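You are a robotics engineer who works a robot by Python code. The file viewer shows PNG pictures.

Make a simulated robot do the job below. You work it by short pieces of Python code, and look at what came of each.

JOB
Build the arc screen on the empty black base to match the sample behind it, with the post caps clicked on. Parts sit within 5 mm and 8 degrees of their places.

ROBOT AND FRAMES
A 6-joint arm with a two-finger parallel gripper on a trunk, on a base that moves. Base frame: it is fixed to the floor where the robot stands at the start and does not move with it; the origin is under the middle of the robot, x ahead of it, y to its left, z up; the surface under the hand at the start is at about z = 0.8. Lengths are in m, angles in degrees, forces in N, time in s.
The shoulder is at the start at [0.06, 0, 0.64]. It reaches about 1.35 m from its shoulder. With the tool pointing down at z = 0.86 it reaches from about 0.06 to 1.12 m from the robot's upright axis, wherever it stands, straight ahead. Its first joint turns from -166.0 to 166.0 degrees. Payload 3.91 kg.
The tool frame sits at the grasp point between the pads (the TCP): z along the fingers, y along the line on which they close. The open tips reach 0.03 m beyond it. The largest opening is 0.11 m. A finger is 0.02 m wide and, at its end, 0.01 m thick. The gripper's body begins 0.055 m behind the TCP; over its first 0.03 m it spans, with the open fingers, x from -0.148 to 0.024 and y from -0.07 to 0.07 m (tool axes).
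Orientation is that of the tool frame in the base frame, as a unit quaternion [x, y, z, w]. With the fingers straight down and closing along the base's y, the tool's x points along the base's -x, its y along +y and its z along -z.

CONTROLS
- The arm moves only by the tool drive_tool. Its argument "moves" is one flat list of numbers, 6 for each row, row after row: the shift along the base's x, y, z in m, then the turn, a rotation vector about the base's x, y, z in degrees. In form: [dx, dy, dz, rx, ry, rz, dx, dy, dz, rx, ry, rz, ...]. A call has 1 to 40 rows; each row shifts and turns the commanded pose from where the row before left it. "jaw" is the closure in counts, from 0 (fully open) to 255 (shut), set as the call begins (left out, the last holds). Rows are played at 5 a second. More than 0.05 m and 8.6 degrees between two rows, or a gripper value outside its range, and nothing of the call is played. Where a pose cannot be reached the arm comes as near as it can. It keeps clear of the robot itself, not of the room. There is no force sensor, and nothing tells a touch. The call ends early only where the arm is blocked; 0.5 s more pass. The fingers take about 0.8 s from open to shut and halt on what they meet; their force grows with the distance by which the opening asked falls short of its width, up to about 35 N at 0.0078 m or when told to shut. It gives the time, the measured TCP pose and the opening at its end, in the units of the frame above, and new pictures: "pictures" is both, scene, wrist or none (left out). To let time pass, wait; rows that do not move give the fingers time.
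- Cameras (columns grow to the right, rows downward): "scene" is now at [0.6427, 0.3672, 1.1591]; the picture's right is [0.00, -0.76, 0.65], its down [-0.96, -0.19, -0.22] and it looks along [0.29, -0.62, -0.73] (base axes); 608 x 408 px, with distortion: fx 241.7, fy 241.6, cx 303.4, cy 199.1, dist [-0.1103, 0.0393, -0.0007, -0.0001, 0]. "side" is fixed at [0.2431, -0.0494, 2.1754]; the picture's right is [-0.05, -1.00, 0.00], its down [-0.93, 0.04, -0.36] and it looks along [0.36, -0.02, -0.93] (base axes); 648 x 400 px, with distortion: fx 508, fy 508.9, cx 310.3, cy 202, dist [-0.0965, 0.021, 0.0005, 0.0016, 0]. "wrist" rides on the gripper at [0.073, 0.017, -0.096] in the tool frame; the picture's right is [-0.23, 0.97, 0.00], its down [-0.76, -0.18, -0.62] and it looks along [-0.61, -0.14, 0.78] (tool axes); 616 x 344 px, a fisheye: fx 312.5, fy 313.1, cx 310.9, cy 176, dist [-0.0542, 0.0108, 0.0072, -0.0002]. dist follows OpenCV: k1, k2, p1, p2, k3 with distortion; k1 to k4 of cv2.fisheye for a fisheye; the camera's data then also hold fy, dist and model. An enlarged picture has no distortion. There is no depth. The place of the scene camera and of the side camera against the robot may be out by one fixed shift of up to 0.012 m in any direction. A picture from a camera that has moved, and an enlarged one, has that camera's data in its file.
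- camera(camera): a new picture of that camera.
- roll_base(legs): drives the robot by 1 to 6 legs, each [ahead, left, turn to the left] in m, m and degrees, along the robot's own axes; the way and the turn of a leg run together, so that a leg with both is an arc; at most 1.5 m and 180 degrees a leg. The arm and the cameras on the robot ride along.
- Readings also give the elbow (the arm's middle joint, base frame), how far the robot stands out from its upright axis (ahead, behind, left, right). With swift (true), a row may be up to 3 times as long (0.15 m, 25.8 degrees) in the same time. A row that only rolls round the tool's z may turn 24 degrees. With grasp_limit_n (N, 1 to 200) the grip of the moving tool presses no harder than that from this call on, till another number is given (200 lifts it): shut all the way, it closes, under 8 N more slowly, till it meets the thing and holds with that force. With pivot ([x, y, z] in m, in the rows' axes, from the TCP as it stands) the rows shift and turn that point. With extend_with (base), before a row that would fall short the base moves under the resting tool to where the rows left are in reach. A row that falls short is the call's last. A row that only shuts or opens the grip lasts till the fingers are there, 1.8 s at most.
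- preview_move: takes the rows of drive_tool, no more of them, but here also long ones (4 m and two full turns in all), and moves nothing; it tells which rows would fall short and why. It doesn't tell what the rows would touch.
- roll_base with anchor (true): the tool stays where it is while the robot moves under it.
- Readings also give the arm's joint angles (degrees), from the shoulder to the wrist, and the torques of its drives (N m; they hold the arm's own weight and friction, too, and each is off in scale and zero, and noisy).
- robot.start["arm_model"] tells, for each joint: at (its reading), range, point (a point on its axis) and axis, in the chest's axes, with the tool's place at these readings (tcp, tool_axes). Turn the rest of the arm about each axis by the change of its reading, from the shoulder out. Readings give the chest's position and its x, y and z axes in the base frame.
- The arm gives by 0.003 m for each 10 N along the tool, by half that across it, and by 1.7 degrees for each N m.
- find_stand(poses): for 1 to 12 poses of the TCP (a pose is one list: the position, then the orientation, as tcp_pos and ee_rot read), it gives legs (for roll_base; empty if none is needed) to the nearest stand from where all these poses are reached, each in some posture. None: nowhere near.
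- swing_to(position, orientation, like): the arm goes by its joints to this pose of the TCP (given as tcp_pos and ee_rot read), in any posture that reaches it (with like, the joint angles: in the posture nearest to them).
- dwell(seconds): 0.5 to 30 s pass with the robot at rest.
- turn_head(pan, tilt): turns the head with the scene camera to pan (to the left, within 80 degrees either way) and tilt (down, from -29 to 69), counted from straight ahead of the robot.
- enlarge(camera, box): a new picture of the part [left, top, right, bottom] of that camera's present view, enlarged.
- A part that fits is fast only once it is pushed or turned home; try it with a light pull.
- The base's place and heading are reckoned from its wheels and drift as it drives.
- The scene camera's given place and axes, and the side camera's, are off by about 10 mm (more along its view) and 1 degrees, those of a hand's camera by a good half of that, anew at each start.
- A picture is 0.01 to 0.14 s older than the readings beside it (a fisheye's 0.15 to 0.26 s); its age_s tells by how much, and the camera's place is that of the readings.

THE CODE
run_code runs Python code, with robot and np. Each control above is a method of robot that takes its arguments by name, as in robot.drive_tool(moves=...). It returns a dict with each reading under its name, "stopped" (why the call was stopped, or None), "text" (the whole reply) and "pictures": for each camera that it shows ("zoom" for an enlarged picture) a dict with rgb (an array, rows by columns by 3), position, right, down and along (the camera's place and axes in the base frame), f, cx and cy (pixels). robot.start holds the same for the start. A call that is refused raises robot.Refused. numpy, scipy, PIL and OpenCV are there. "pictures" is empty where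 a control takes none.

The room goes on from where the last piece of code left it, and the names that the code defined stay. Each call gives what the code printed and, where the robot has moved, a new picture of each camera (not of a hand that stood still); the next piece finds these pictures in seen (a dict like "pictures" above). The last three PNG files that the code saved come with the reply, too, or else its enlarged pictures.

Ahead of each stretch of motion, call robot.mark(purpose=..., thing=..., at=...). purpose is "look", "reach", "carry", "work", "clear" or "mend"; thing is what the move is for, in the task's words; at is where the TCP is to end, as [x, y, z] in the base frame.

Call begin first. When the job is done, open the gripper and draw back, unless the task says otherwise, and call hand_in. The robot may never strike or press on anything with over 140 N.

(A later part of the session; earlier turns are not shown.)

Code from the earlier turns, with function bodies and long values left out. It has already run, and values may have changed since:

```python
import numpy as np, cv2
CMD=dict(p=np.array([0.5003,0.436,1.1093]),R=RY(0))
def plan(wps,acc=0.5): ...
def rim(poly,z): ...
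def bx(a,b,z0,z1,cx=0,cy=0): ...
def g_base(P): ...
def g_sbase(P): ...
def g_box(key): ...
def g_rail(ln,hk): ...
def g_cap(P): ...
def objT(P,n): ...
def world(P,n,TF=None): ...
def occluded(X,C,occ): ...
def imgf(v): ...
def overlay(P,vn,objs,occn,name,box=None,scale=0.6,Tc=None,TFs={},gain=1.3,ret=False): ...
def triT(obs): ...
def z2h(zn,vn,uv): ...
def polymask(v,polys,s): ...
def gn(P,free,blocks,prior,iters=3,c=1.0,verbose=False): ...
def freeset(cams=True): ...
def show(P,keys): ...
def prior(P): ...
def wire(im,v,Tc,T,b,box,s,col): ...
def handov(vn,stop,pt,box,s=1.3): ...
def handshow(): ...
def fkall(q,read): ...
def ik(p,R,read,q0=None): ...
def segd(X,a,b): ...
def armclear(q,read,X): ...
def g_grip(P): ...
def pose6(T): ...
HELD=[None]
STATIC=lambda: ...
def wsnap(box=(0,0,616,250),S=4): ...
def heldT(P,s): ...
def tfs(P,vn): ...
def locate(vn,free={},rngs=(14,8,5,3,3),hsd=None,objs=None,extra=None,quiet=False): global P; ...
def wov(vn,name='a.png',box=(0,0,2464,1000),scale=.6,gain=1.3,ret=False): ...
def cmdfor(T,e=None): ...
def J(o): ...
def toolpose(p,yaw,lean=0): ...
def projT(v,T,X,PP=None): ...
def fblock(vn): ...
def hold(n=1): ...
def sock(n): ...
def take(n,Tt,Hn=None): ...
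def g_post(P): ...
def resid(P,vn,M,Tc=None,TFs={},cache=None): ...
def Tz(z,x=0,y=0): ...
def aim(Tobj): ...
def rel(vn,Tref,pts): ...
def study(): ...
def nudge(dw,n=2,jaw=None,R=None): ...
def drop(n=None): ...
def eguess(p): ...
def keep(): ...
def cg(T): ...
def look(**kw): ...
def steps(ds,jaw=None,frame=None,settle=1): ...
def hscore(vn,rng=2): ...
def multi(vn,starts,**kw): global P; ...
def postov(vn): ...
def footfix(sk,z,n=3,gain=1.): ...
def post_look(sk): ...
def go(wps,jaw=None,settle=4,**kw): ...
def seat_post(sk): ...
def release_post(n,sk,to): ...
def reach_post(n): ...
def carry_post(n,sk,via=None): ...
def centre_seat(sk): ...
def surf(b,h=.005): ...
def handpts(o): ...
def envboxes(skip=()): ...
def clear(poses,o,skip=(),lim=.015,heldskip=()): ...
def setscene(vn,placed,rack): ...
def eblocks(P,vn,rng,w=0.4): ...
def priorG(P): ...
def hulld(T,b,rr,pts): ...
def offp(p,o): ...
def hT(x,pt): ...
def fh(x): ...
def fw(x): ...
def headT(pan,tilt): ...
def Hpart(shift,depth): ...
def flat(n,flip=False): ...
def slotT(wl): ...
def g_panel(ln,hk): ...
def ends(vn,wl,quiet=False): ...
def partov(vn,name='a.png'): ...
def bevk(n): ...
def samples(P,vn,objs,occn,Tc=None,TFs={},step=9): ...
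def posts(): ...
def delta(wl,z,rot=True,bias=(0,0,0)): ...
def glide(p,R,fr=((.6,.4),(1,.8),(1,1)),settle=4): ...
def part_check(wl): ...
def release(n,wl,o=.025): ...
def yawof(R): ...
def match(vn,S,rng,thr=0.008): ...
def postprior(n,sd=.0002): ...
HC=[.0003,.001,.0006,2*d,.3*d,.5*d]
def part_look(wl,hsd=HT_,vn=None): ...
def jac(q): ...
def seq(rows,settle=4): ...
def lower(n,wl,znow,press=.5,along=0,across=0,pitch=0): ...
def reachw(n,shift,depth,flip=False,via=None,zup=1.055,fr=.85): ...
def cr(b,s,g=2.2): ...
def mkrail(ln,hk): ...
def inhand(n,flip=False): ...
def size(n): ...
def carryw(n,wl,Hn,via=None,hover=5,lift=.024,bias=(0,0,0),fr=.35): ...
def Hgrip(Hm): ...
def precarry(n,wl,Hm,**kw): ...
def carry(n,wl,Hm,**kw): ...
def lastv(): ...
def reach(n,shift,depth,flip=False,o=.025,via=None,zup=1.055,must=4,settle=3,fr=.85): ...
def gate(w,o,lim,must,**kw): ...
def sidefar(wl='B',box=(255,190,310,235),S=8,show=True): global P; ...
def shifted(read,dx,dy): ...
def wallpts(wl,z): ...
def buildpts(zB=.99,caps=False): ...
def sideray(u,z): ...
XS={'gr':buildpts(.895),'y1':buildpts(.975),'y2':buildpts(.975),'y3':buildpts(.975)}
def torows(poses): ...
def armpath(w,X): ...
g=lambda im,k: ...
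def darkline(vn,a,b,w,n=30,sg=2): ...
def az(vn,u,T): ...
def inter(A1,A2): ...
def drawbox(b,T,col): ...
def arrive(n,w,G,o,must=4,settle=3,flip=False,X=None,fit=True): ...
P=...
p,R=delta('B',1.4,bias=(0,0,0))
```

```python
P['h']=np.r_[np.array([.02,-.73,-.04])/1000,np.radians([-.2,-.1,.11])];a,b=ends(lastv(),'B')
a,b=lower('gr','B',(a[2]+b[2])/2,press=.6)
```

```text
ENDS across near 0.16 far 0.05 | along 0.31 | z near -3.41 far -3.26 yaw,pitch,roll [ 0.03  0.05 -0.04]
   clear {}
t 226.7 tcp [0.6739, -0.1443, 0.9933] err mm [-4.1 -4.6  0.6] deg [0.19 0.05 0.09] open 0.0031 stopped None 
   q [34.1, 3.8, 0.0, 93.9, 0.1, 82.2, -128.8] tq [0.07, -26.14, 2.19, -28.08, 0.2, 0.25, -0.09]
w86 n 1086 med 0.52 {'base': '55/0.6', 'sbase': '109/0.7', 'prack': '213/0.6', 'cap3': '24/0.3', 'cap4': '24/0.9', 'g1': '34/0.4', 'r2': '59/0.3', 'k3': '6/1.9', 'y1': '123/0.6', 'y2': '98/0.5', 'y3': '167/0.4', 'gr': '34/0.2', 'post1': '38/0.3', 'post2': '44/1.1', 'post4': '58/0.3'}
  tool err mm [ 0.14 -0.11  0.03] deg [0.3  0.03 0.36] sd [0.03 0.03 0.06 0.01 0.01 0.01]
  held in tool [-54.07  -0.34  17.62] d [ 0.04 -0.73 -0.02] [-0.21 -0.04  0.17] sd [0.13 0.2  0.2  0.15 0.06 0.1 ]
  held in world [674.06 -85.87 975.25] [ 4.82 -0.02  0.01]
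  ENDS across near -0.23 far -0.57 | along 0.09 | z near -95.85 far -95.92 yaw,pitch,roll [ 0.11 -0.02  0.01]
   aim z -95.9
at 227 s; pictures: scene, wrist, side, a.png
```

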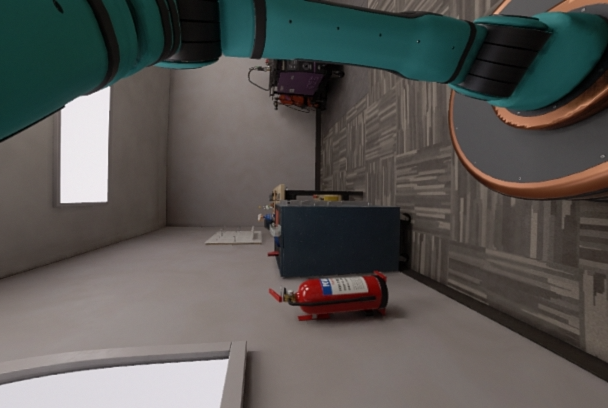

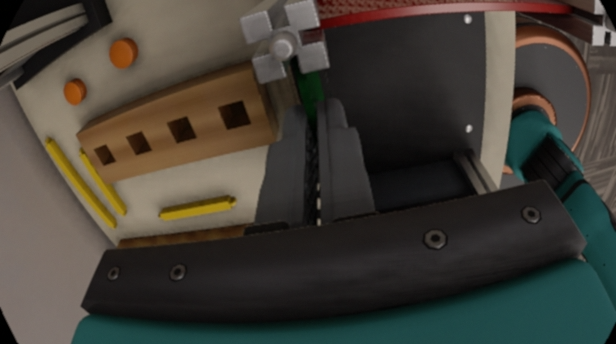

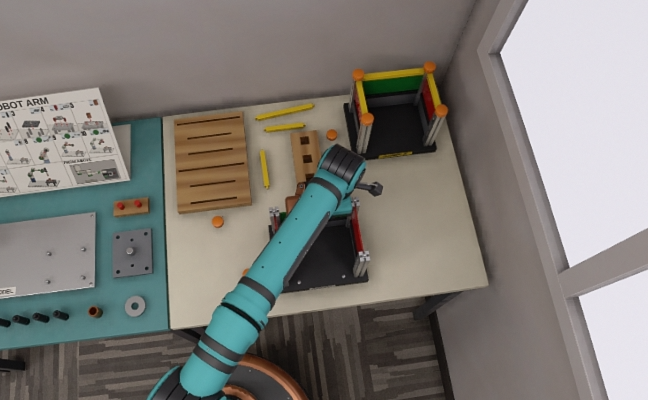

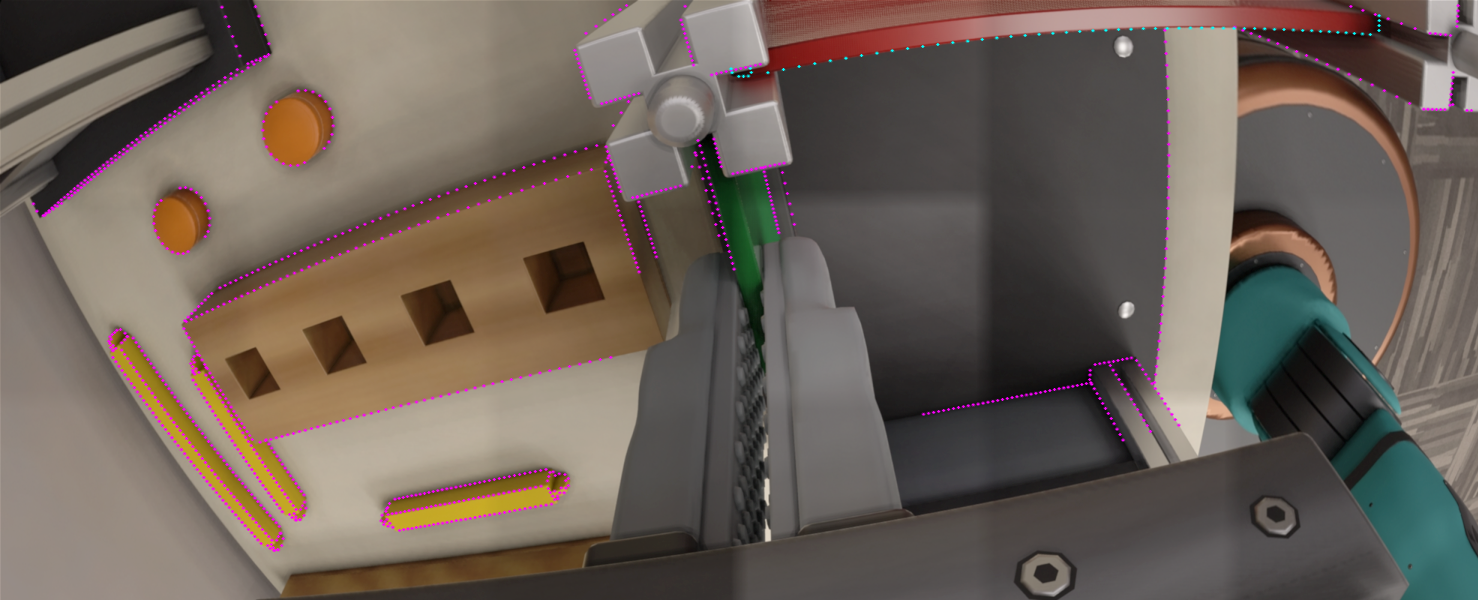

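```python
keep();release('gr','B')
G,w=reachw('y2',.025,.0103,fr=.85,zup=1.05);print(len(plan(w)),clear(plan(w),.026,lim=.03,skip=('y2',)));armpath(w,XS['y2'])
```

```text
t 227.3 tcp [0.6739, -0.1433, 0.9946] err mm [-4.1 -3.6  1.9] deg [0.27 0.14 0.09] open 0.0247 stopped None 
   q [34.1, 3.8, 0.0, 93.8, 0.1, 82.4, -128.8] tq [0.38, -25.91, 1.61, -27.67, 0.32, 0.17, -0.1]
17 {'fing-post4': (23.9, 0.0), 'fing-gr': (10.0, 0.0), 'fing-prack': (6.5, 1.0), 'fing-y3': (22.7, 1.0), 'fing-table': (2.9, 1.0)}
   arm clear: build 77 at 16/17, table edge 72 q end [  16.   32.   -0.   72.   -0.   76. -111.]
at 227 s; pictures: scene, wrist, side
```

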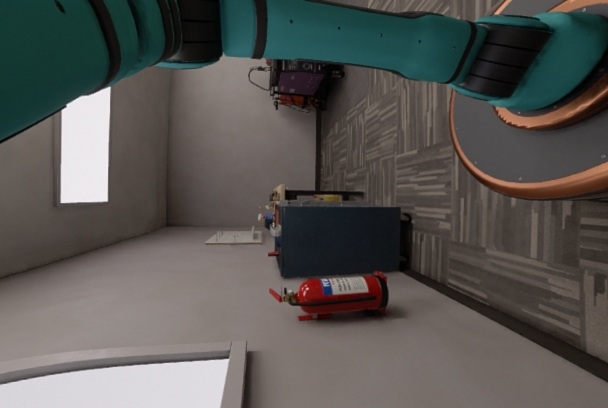

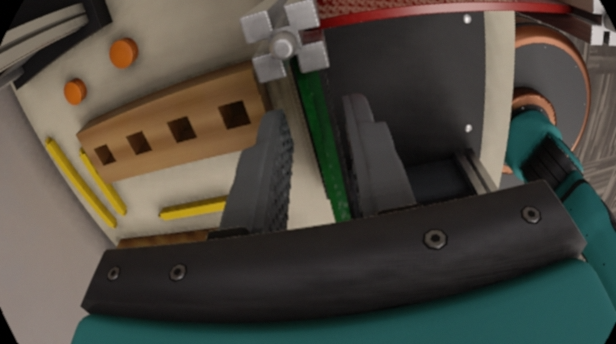

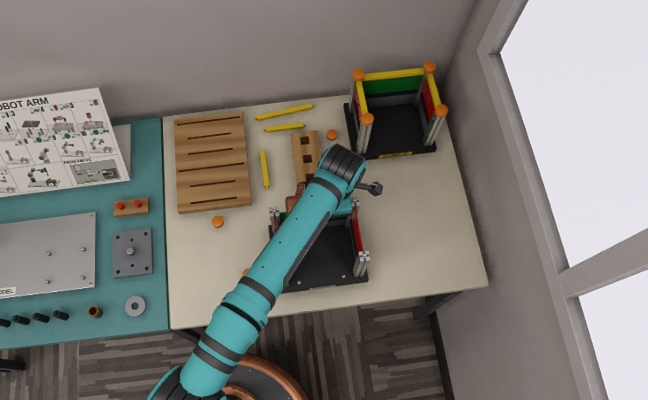

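```python
Hm=arrive('y2',w,G,.026,X=XS['y2'])
precarry('y2','R',Hm,fr=.4,hover=5)
```

```text
clear {'fing-gr': (10.0, 0.0), 'fing-prack': (6.5, 1.0), 'fing-table': (2.9, 1.0)}
   arm clear: build 77 at 16/17, table edge 72 q end [  16.   32.   -0.   72.   -0.   76. -111.]
t 231.4 tcp [1.0023, -0.0439, 0.831] err mm [-2.1 -4.2  0. ] deg [0.24 0.   0.14] open 0.0247 stopped None 
   q [16.7, 30.9, 0.0, 72.5, 0.2, 76.3, -112.0] tq [0.7, -51.76, 2.13, -26.9, 0.14, 0.11, -0.12]
w87 n 318 med 0.49 {'prack': '98/0.4', 'y2': '125/0.4', 'y3': '95/0.8'}
  tool err mm [ 0.52  0.2  -0.26] deg [0.27 0.15 0.32] sd [0.03 0.1  0.11 0.13 0.07 0.05]
o_y2 [1002.49  -14.94  811.38] [4.83 0.   0.  ]
   part in tool [-24.65   0.22  19.43] yaw -0.3
23 {'fing-prack': (13.0, 0.0), 'fing-table': (2.9, 0.0), 'held-post2': (1.4, 1.0), 'held-post4': (2.3, 1.0)}
at 231 s; pictures: scene, wrist, side, a.png
```

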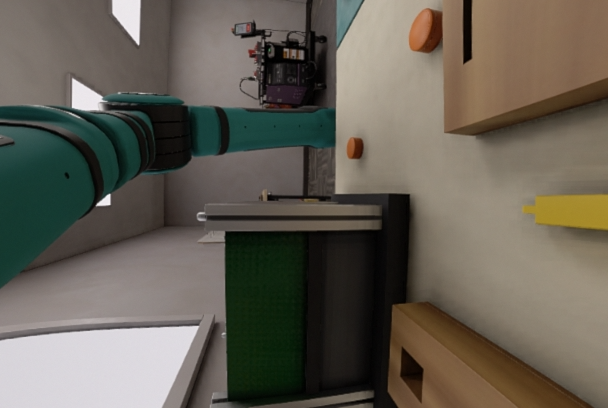

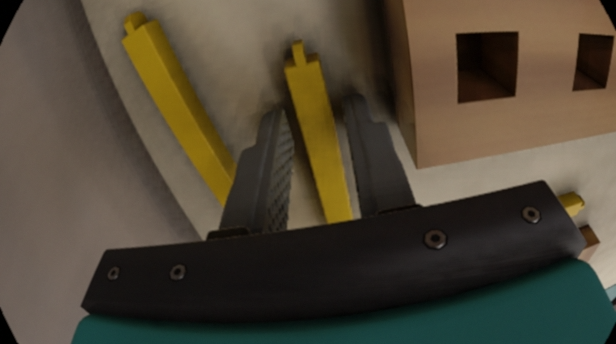

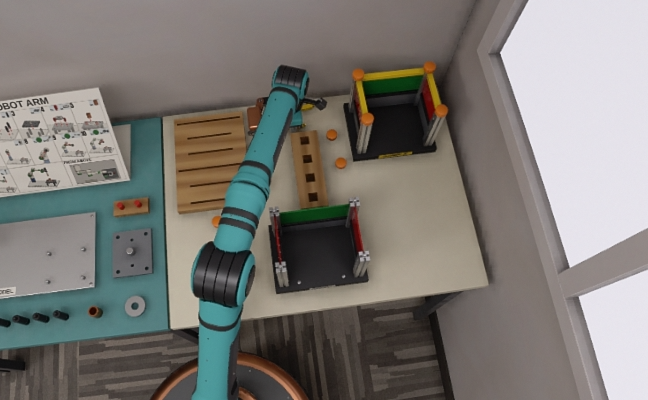

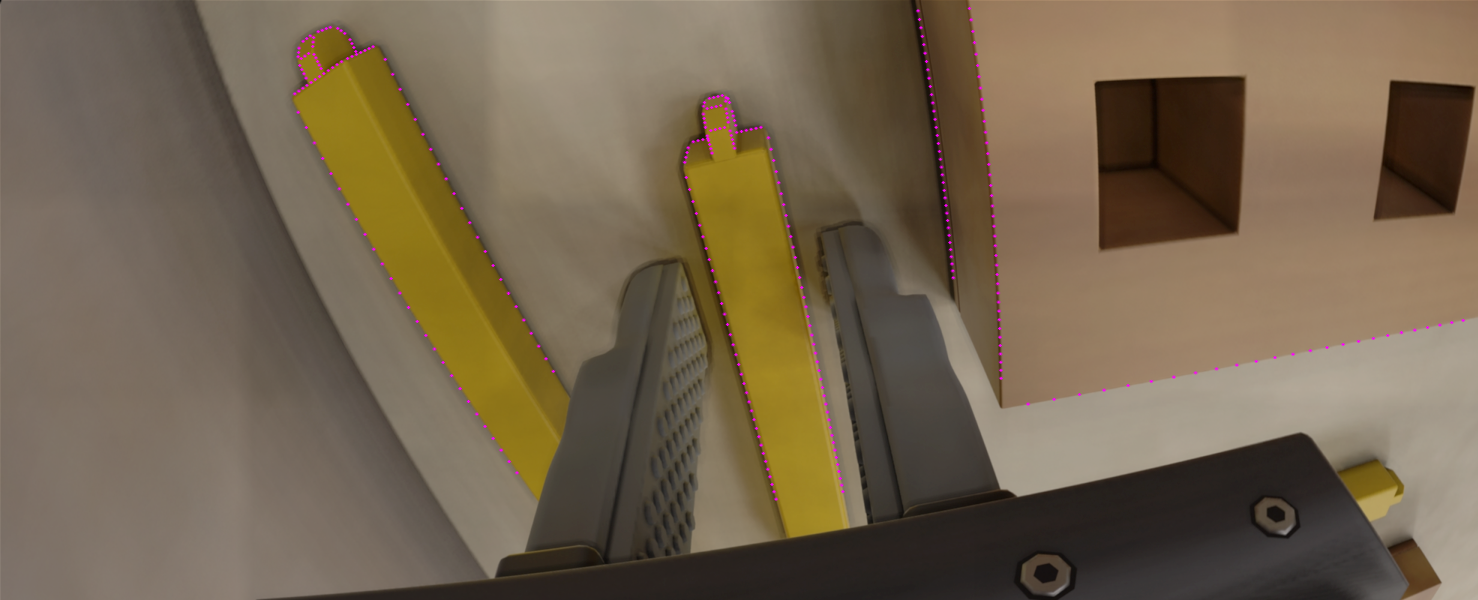

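```python
y3old=P['o_y3'].copy();locate(lastv(),free={'o_y2':[0,1,3],'o_y3':[0,1,3]},rngs=(4,3,3));keep();Hm=inhand('y2');print((P['o_y3']-y3old)[:2]*1000)
Hn=Hgrip(Hm);c,w=carryw('y2','R',Hn,fr=.4,hover=5);armpath(w,XS['y2'])
a,b=carry('y2','R',Hm,hover=5,fr=.4)
```

```text
w87 n 315 med 0.36 {'prack': '98/0.2', 'y2': '124/0.4', 'y3': '93/0.9'}
  tool err mm [ 0.41  0.46 -0.75] deg [0.08 0.26 0.34] sd [0.12 0.32 0.33 0.25 0.07 0.08]
o_y2 [1002.28  -14.88  811.38] [4.85 0.   0.  ]
o_y3 [1055.28  -16.69  811.38] [11.86  0.    0.  ]
   part in tool [-24.54   0.29  18.86] yaw -0.29
[-0.8246  0.0091]
   arm clear: build 82 at 0/23, table edge 71 q end [ 42.  -0.   0.  94.  -0.  85. -47.]
t 232.0 tcp [1.0021, -0.0439, 0.8312] err mm [-2.3 -4.2  0.2] deg [0.16 0.08 0.14] open 0.0128 stopped None 
   q [16.8, 30.9, 0.0, 72.5, 0.2, 76.4, -112.0] tq [0.46, -51.46, 2.81, -27.62, 0.1, 0.15, -0.07]
   clear {'fing-table': (2.9, 0.0), 'held-post2': (1.4, 1.0), 'held-post4': (2.3, 1.0)}
t 237.3 tcp [0.5843, -0.1962, 1.0285] err mm [-4.  -3.2  0.2] deg [ 0.38 -0.21  0.16] open 0.0128 stopped None 
   q [43.1, 0.1, 0.0, 94.4, 0.3, 85.1, -48.1] tq [0.36, -23.1, 2.55, -27.72, 0.28, -0.01, -0.08]
w88 n 691 med 0.38 {'base': '8/1.6', 'nrack': '51/0.1', 'g1': '37/0.2', 'g3': '39/0.5', 'r1': '145/0.4', 'r2': '8/0.4', 'gr': '39/0.6', 'k1': '50/0.7', 'k2': '21/0.1', 'k3': '46/0.2', 'y2': '144/0.2', 'post1': '23/0.7', 'post3': '80/0.3'}
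  tool err mm [1.05 0.66 0.32] deg [ 0.33 -0.36  0.2 ] sd [0.14 0.11 0.11 0.03 0.03 0.03]
  held in tool [-24.48  -0.17  18.92] d [-0.13 -0.05 -0.06] [-0.74 -0.29  0.01] sd [0.07 0.1  0.35 0.42 0.3  0.07]
  held in world [ 613.85 -190.47 1009.84] [-85.25  -0.36  -0.26]
  ENDS across near -0.86 far -0.77 | along 0.68 | z near 5.69 far 4.93 yaw,pitch,roll [-0.04 -0.36 -0.26]
  near post edges (right+/down+ in picture, mm): [('y', 0, 9, 0.22), ('x', 3, 6, 0.17), ('y', 11, 9, -0.29), ('x', 14, 3, 0.33), ('y', 22, 6, -0.38), ('x', 25, 5, 0.49), ('y', 33, 7, -0.4), ('x', 36, 4, 0.64)]
at 237 s; pictures: scene, wrist, side, a.png
```

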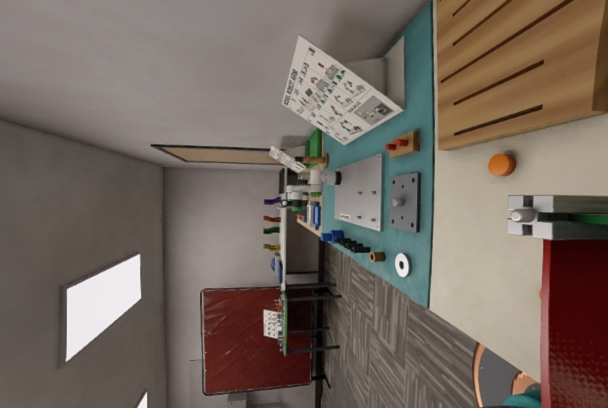

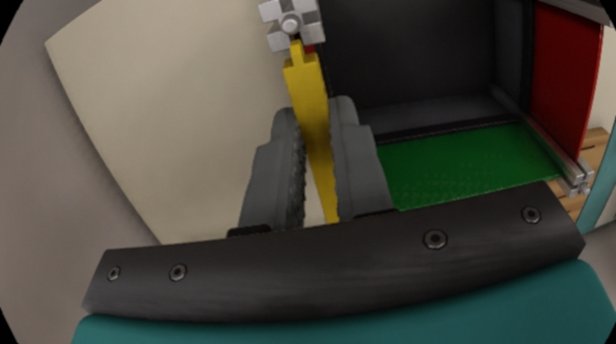

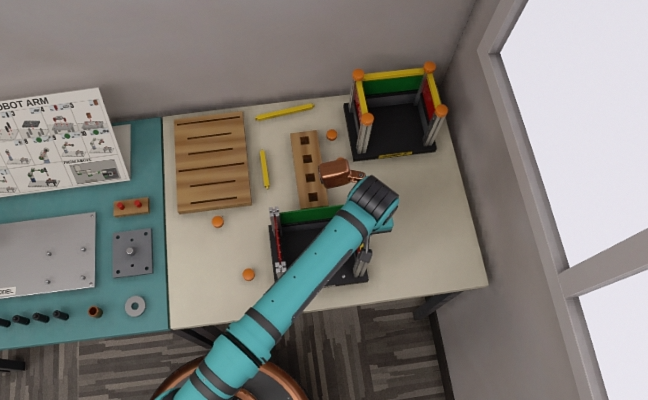

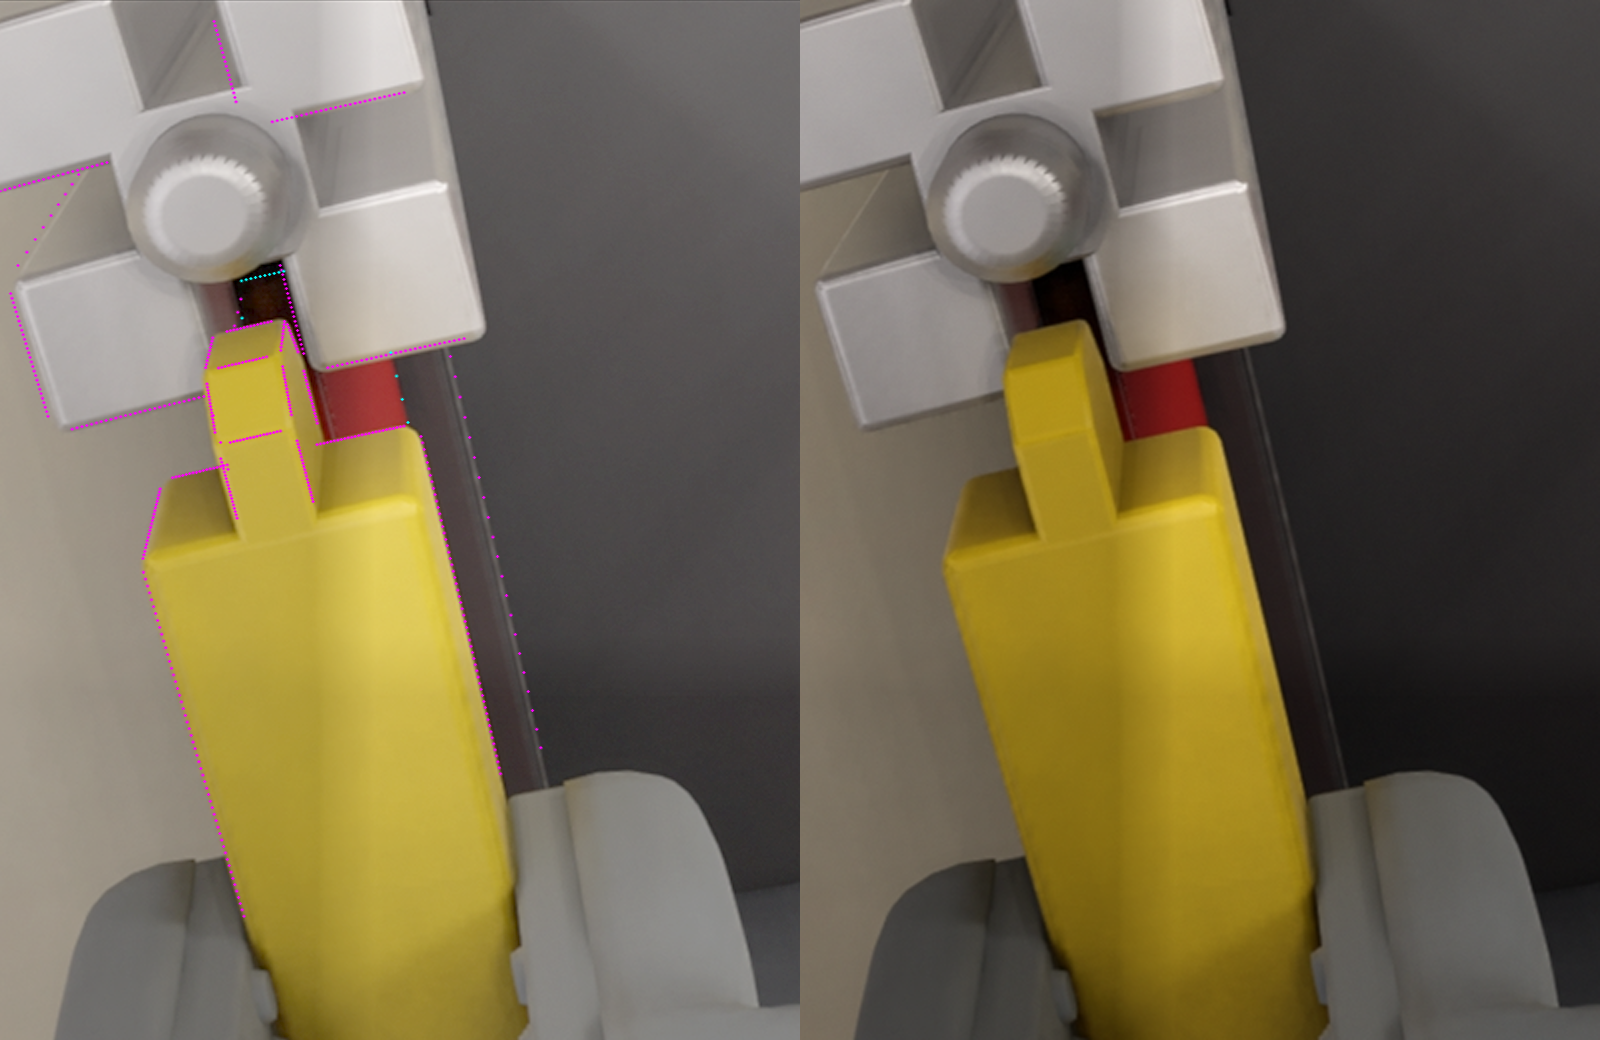

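```python
r=seq([(-.35,-.4,-1.7,0,0,0),(-.2,-.25,-1.6,0,0,0),(0,0,-.7,0,0,0)],settle=4)
a,b=part_look('R')
```

```text
t 238.8 tcp [0.5847, -0.1971, 1.0263] err mm [-3.  -3.4  2. ] deg [ 0.38 -0.21  0.16] open 0.0128 stopped None 
   q [43.2, 0.1, 0.0, 94.7, 0.3, 84.8, -48.2] tq [-0.15, -23.25, 2.14, -27.71, 0.21, -0.08, -0.06]
w89 n 710 med 0.37 {'base': '7/1.0', 'nrack': '48/0.3', 'g1': '38/0.4', 'g3': '39/0.4', 'r1': '145/0.4', 'r2': '20/0.2', 'gr': '40/0.5', 'k1': '52/0.6', 'k2': '20/0.2', 'k3': '47/0.2', 'y2': '144/0.2', 'post1': '24/0.5', 'post3': '86/0.3'}
  tool err mm [1.21 0.33 0.82] deg [ 0.34 -0.38  0.22] sd [0.12 0.1  0.11 0.03 0.03 0.03]
  held in tool [-24.49  -0.17  18.93] d [-0.13 -0.05 -0.07] [-0.76 -0.29  0.02] sd [0.05 0.06 0.18 0.14 0.09 0.05]
  held in world [ 613.47 -191.44 1006.33] [-85.21  -0.36  -0.25]
  ENDS across near 0.10 far 0.12 | along 0.21 | z near 2.19 far 1.42 yaw,pitch,roll [-0.01 -0.36 -0.25]
  near post edges (right+/down+ in picture, mm): [('y', 0, 8, 0.23), ('x', 3, 6, 0.08), ('y', 11, 8, -0.26), ('x', 14, 4, 0.22), ('y', 22, 6, -0.37), ('x', 25, 6, 0.38), ('y', 33, 7, -0.38), ('x', 36, 6, 0.57)]
at 239 s; pictures: scene, wrist, side, a.png
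```

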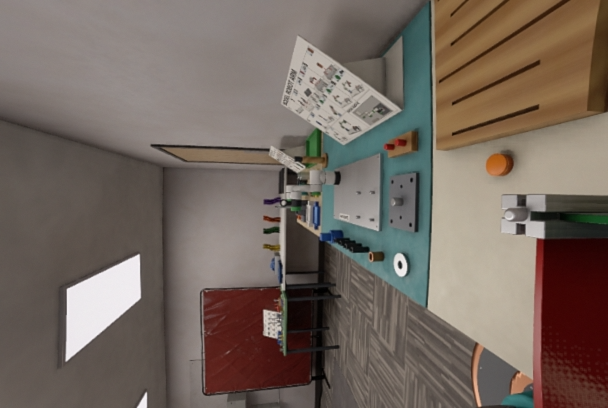

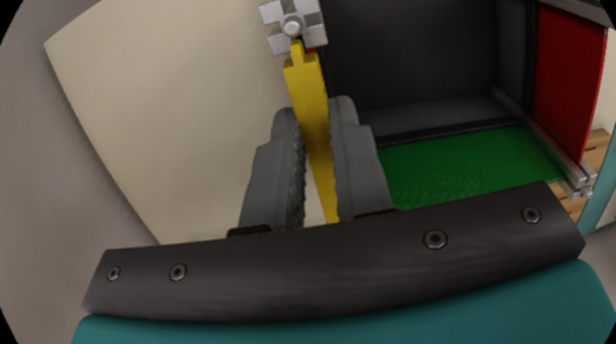

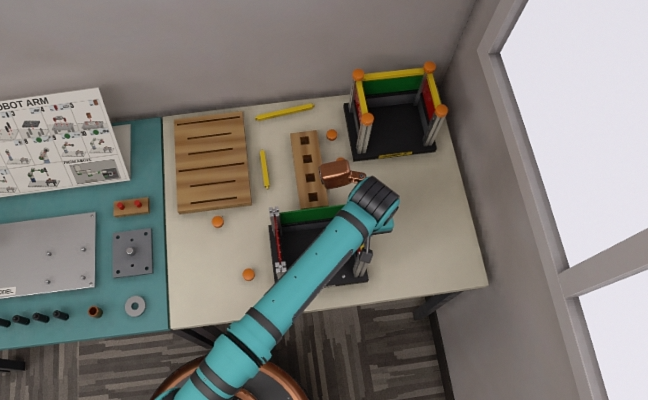

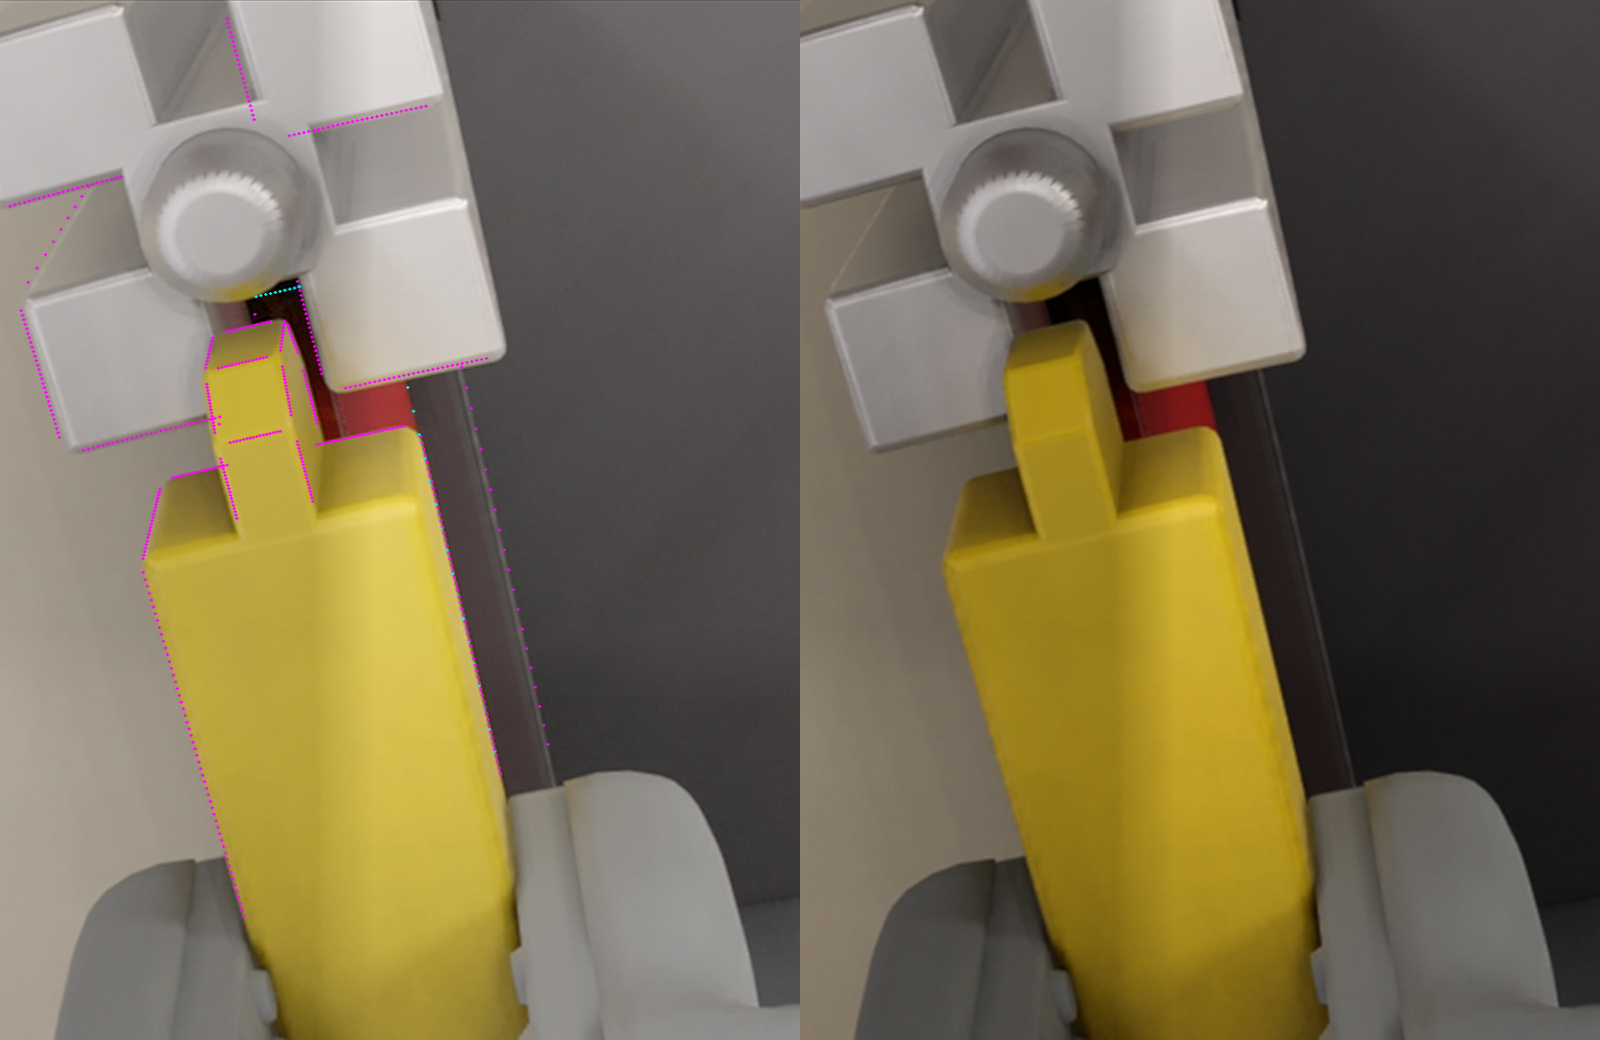

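```python
keep()
r=seq([(0,0,-3,0,0,0),(0,0,-1.6,0,0,0)],settle=3)
a,b=part_look('R',hsd=HC)
```

```text
t 239.9 tcp [0.5838, -0.1979, 1.0212] err mm [-3.9 -4.2  1.5] deg [ 0.27 -0.33  0.04] open 0.0128 stopped None 
   q [43.3, 0.1, 0.0, 95.1, 0.3, 84.4, -48.2] tq [0.41, -23.07, 2.18, -27.66, 0.16, -0.08, 0.02]
w90 n 701 med 0.35 {'base': '7/1.1', 'nrack': '40/0.3', 'g1': '38/0.3', 'g3': '40/0.5', 'r1': '146/0.4', 'r2': '20/0.2', 'gr': '41/0.5', 'k1': '52/0.6', 'k2': '18/0.3', 'k3': '48/0.2', 'y2': '143/0.2', 'post1': '24/0.4', 'post3': '84/0.3'}
  tool err mm [1.01 0.1  0.98] deg [ 0.35 -0.39  0.23] sd [0.12 0.11 0.11 0.03 0.03 0.03]
  held in tool [-24.48  -0.19  19.07] d [-0.11 -0.06 -0.21] [-1.1  -0.33 -0.02] sd [0.08 0.12 0.43 0.41 0.22 0.07]
  held in world [ 613.27 -191.68 1001.77] [-85.24  -0.69  -0.28]
  ENDS across near 0.30 far 0.39 | along -0.08 | z near -2.03 far -3.50 yaw,pitch,roll [-0.04 -0.69 -0.28]
  near post edges (right+/down+ in picture, mm): [('y', 0, 8, 0.19), ('x', 3, 6, -0.2), ('y', 11, 8, -0.3), ('x', 14, 3, -0.05), ('y', 22, 7, -0.41), ('x', 25, 6, 0.1), ('y', 33, 6, -0.42), ('x', 36, 5, 0.27)]
at 240 s; pictures: scene, wrist, side, a.png
```

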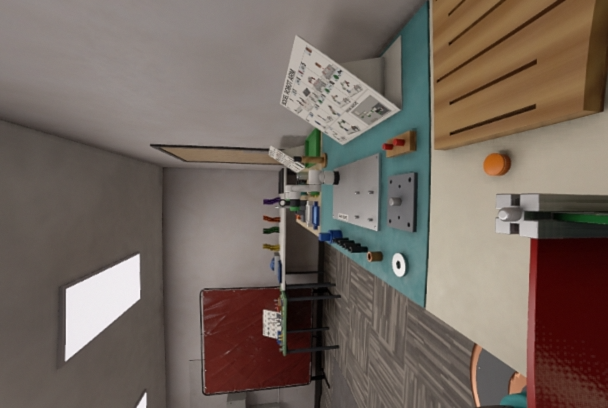

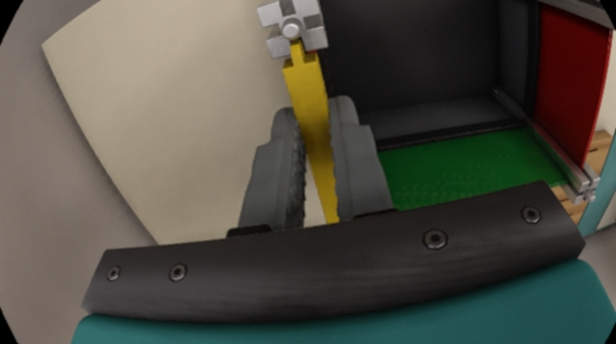

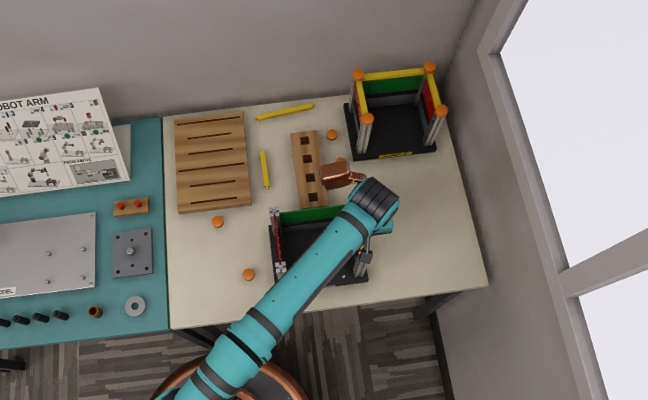

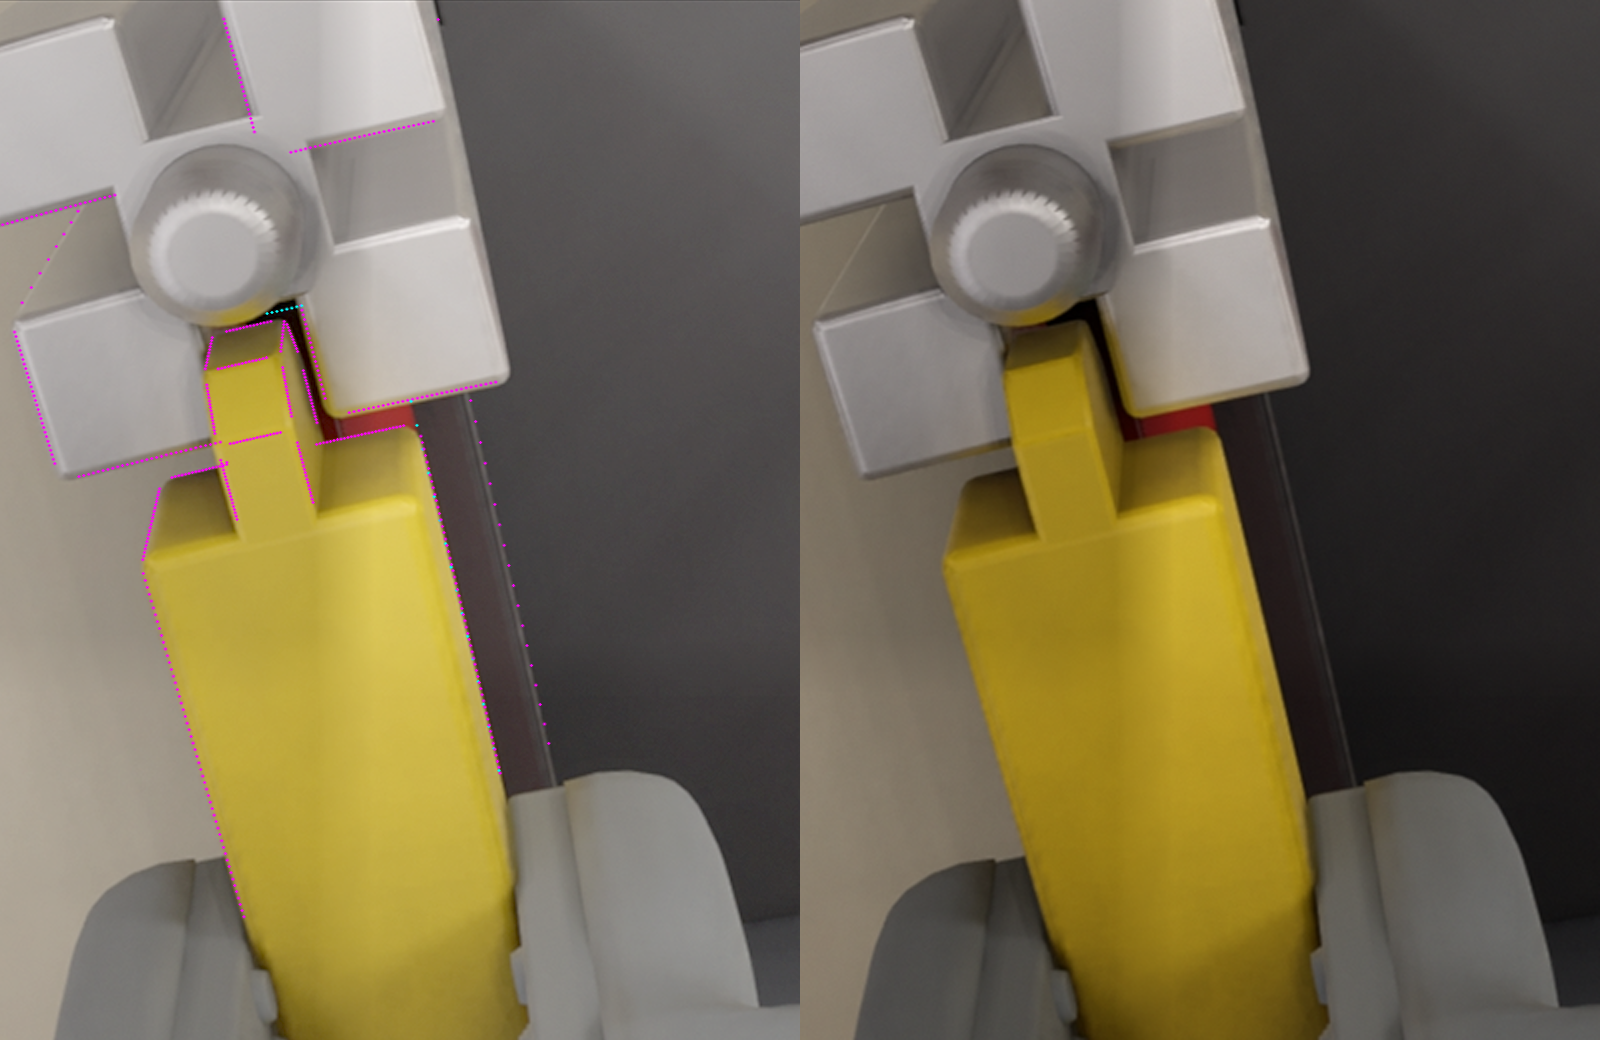

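```python
a,b=lower('y2','R',-2.6,press=.8,across=-.2)
```

```text
clear {'fing-r2': (4.4, 1.0)}
t 241.2 tcp [0.5842, -0.1967, 1.009] err mm [-3.5 -3.2  2.5] deg [ 0.27 -0.33  0.04] open 0.0128 stopped None 
   q [43.2, 0.1, 0.0, 96.4, 0.3, 83.1, -48.2] tq [0.31, -20.23, 1.95, -25.08, 0.26, 0.04, -0.02]
w91 n 645 med 0.35 {'base': '7/2.1', 'nrack': '23/0.7', 'g1': '41/0.2', 'g3': '39/0.4', 'r1': '111/0.3', 'gr': '39/0.4', 'k1': '55/1.1', 'k2': '14/0.7', 'k3': '45/0.2', 'y2': '99/0.1', 'post1': '25/0.5', 'post2': '60/0.6', 'post3': '87/0.3'}
  tool err mm [0.8  0.41 2.32] deg [ 0.37 -0.37  0.33] sd [0.05 0.05 0.14 0.03 0.03 0.02]
  held in tool [-24.43  -0.19  19.1 ] d [-0.11 -0.1  -0.24] [-1.09 -0.34 -0.  ] sd [0.05 0.1  0.18 0.14 0.09 0.05]
  held in world [ 612.99 -191.13  989.86] [-85.13  -0.69  -0.27]
  ENDS across near -0.15 far -0.31 | along -0.31 | z near -13.93 far -15.41 yaw,pitch,roll [ 0.07 -0.69 -0.27]
   aim z -15.3
at 241 s; pictures: scene, wrist, side, a.png
```

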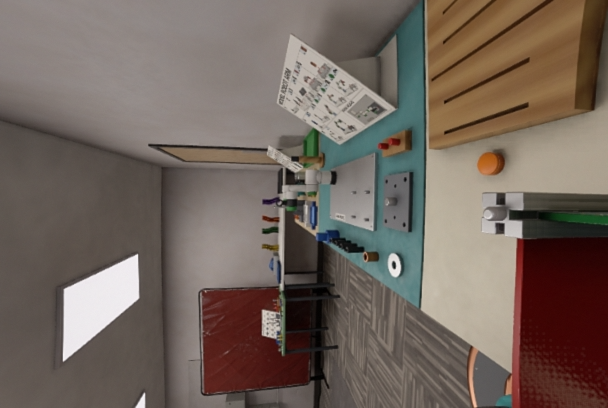

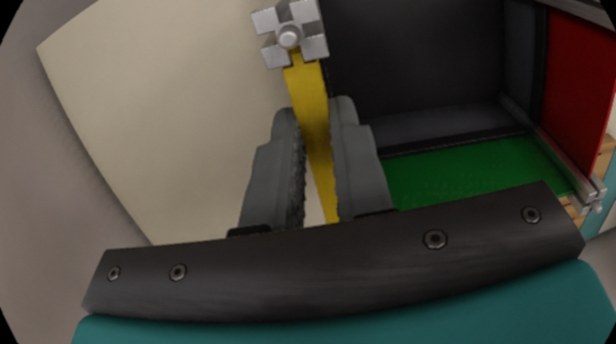

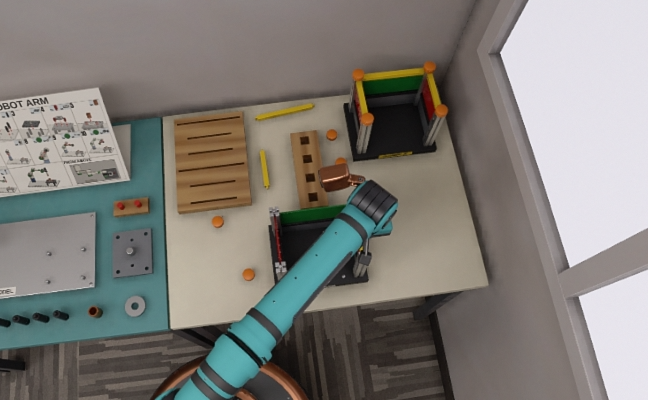

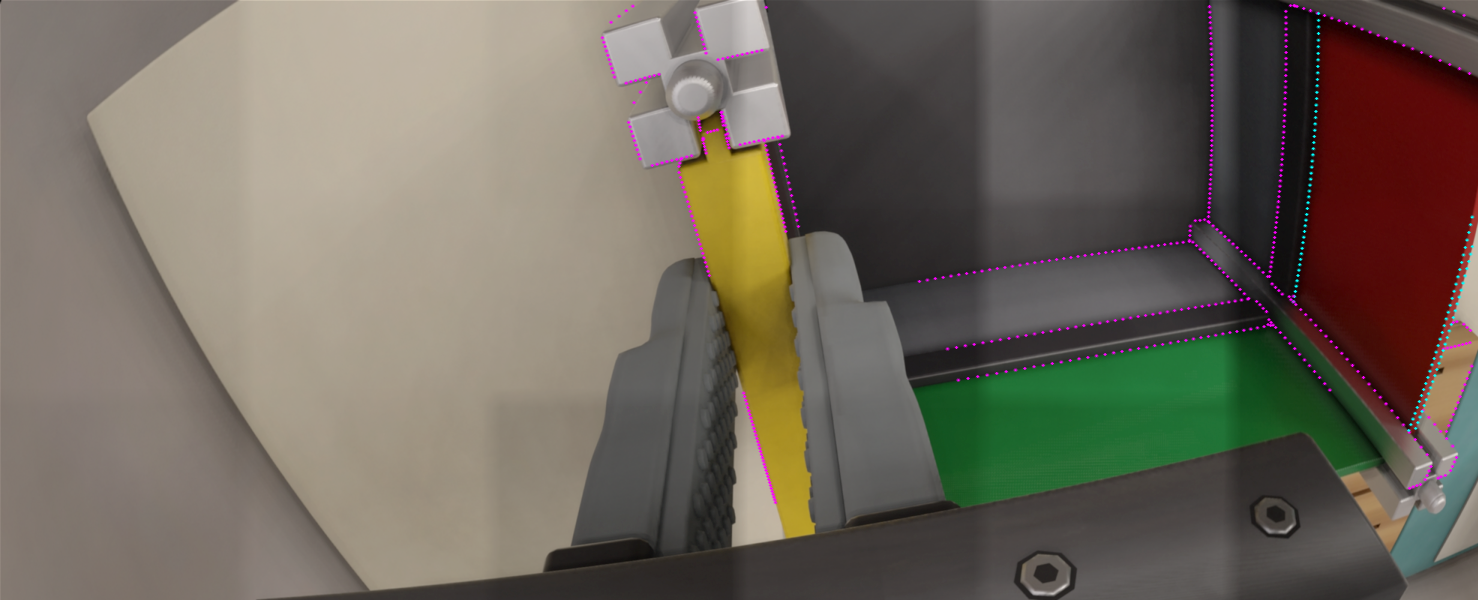

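```python
release('y2','R',o=.028)
G,w=reachw('y1',.025,.0103,fr=.85,zup=1.055);print(len(plan(w)),clear(plan(w),.028,lim=.03,skip=('y1',)))
Hm=arrive('y1',w,G,.028,X=XS['y1'])
precarry('y1','L',Hm,fr=.3,hover=5)
```

```text
t 241.8 tcp [0.5845, -0.1971, 1.0074] err mm [-3.2 -3.6  0.9] deg [ 0.39 -0.32  0.16] open 0.0278 stopped None 
   q [43.3, 0.1, 0.0, 96.6, 0.3, 83.0, -48.2] tq [0.54, -23.26, 1.87, -27.09, 0.25, -0.16, -0.17]
17 {'fing-post2': (22.2, 0.0), 'fing-r2': (11.9, 0.0), 'fing-y2': (7.0, 0.0), 'fing-nrack': (17.3, 1.0), 'fing-table': (3.0, 1.0)}
   clear {'fing-r2': (11.9, 0.0), 'fing-y2': (7.0, 0.0), 'fing-table': (3.0, 1.0)}
   arm clear: build 74 at 16/17, table edge 146 q end [ 13.  14.  -0.  98.  -0.  68. -20.]
t 245.9 tcp [0.8397, 0.0413, 0.8328] err mm [-3.3 -4.   1.8] deg [ 0.19 -0.11  0.02] open 0.0278 stopped None 
   q [13.9, 13.7, 0.0, 98.5, 0.2, 67.5, -20.4] tq [0.59, -35.24, 1.79, -26.95, 0.18, -0.08, -0.1]
w92 n 283 med 0.43 {'sbase': '45/0.3', 'prack': '77/0.9', 'nrack': '26/0.6', 'cap3': '11/0.6', 'y1': '124/0.3'}
  tool err mm [-0.26  1.52  1.28] deg [ 0.32 -0.22  0.16] sd [0.49 0.07 0.1  0.05 0.1  0.09]
o_y1 [867.74  48.11 811.38] [-83.87   0.     0.  ]
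   part in tool [-24.91  -1.57  21.04] yaw -0.2
18 {'fing-table': (3.0, 0.0), 'held-post1': (1.9, 1.0), 'held-post3': (2.3, 1.0)}
at 246 s; pictures: scene, wrist, side, a.png
```

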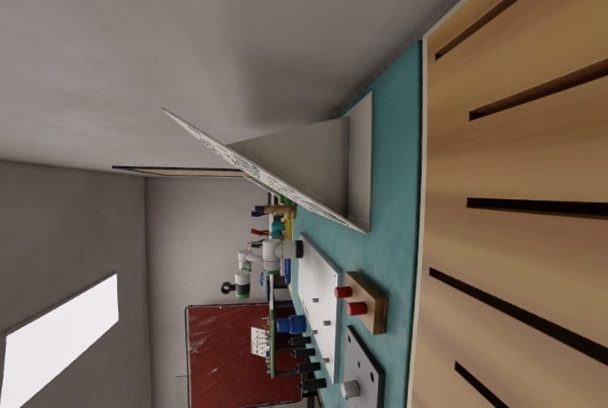

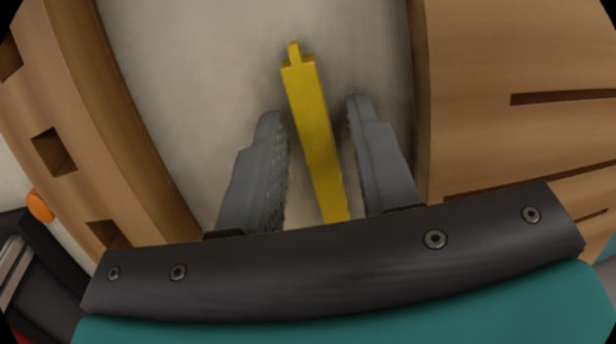

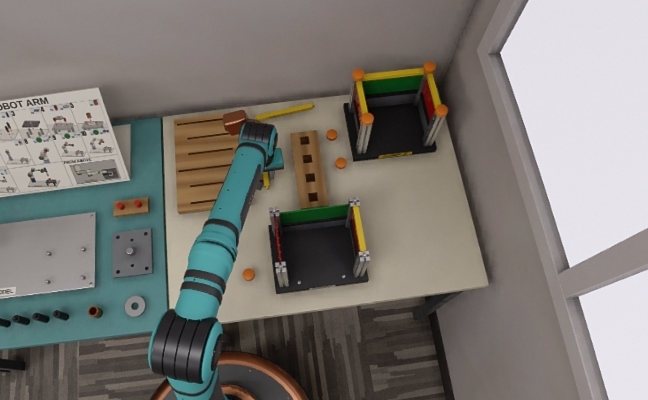

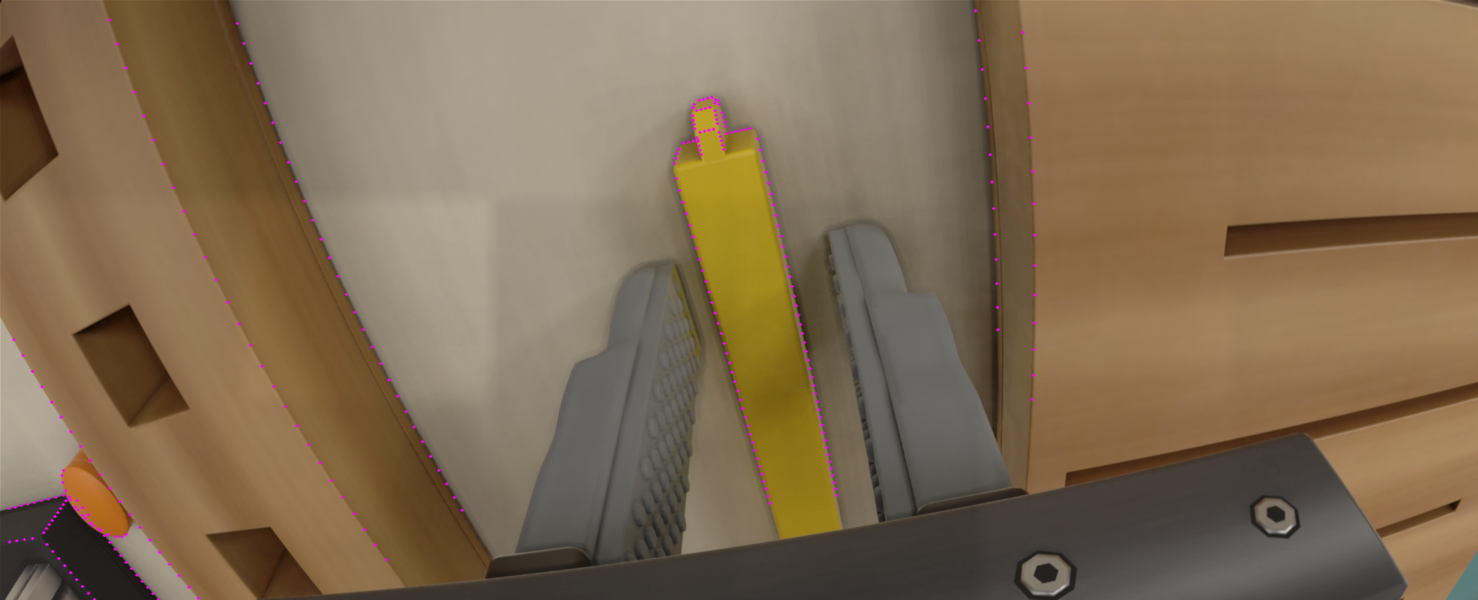

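```python
keep()
def midclear(n,wl,Hm,**kw):
    Hn=Hgrip(Hm);take(n,None,Hn);c,w=carryw(n,wl,Hn,**kw);ps=plan(w);k=max(i for i,(p,_) in enumerate(ps) if np.linalg.norm(p[:2]-c['p'][:2])>.012)
    cl=clear(ps[:k+1],.013,lim=.03,heldskip=('table',),skip=('table',));HELD[0]=None;print('   on the way',cl);return cl
cl=midclear('y1','L',Hm,fr=.25,hover=5)
assert min(v[0] for v in cl.values())>10
a,b=carry('y1','L',Hm,hover=5,fr=.25)
```

```text
on the way {'fing-nrack': (24.7, 0.0), 'fing-table': (3.0, 0.0), 'held-post3': (23.0, 1.0), 'fing-post3': (28.9, 0.84)}
Traceback (most recent call last):
  File "code141", line 6, in <module>
    assert min(v[0] for v in cl.values())>10
           ^^^^^^^^^^^^^^^^^^^^^^^^^^^^^^^^^
AssertionError
at 246 s; pictures: none, as the robot has not moved
```

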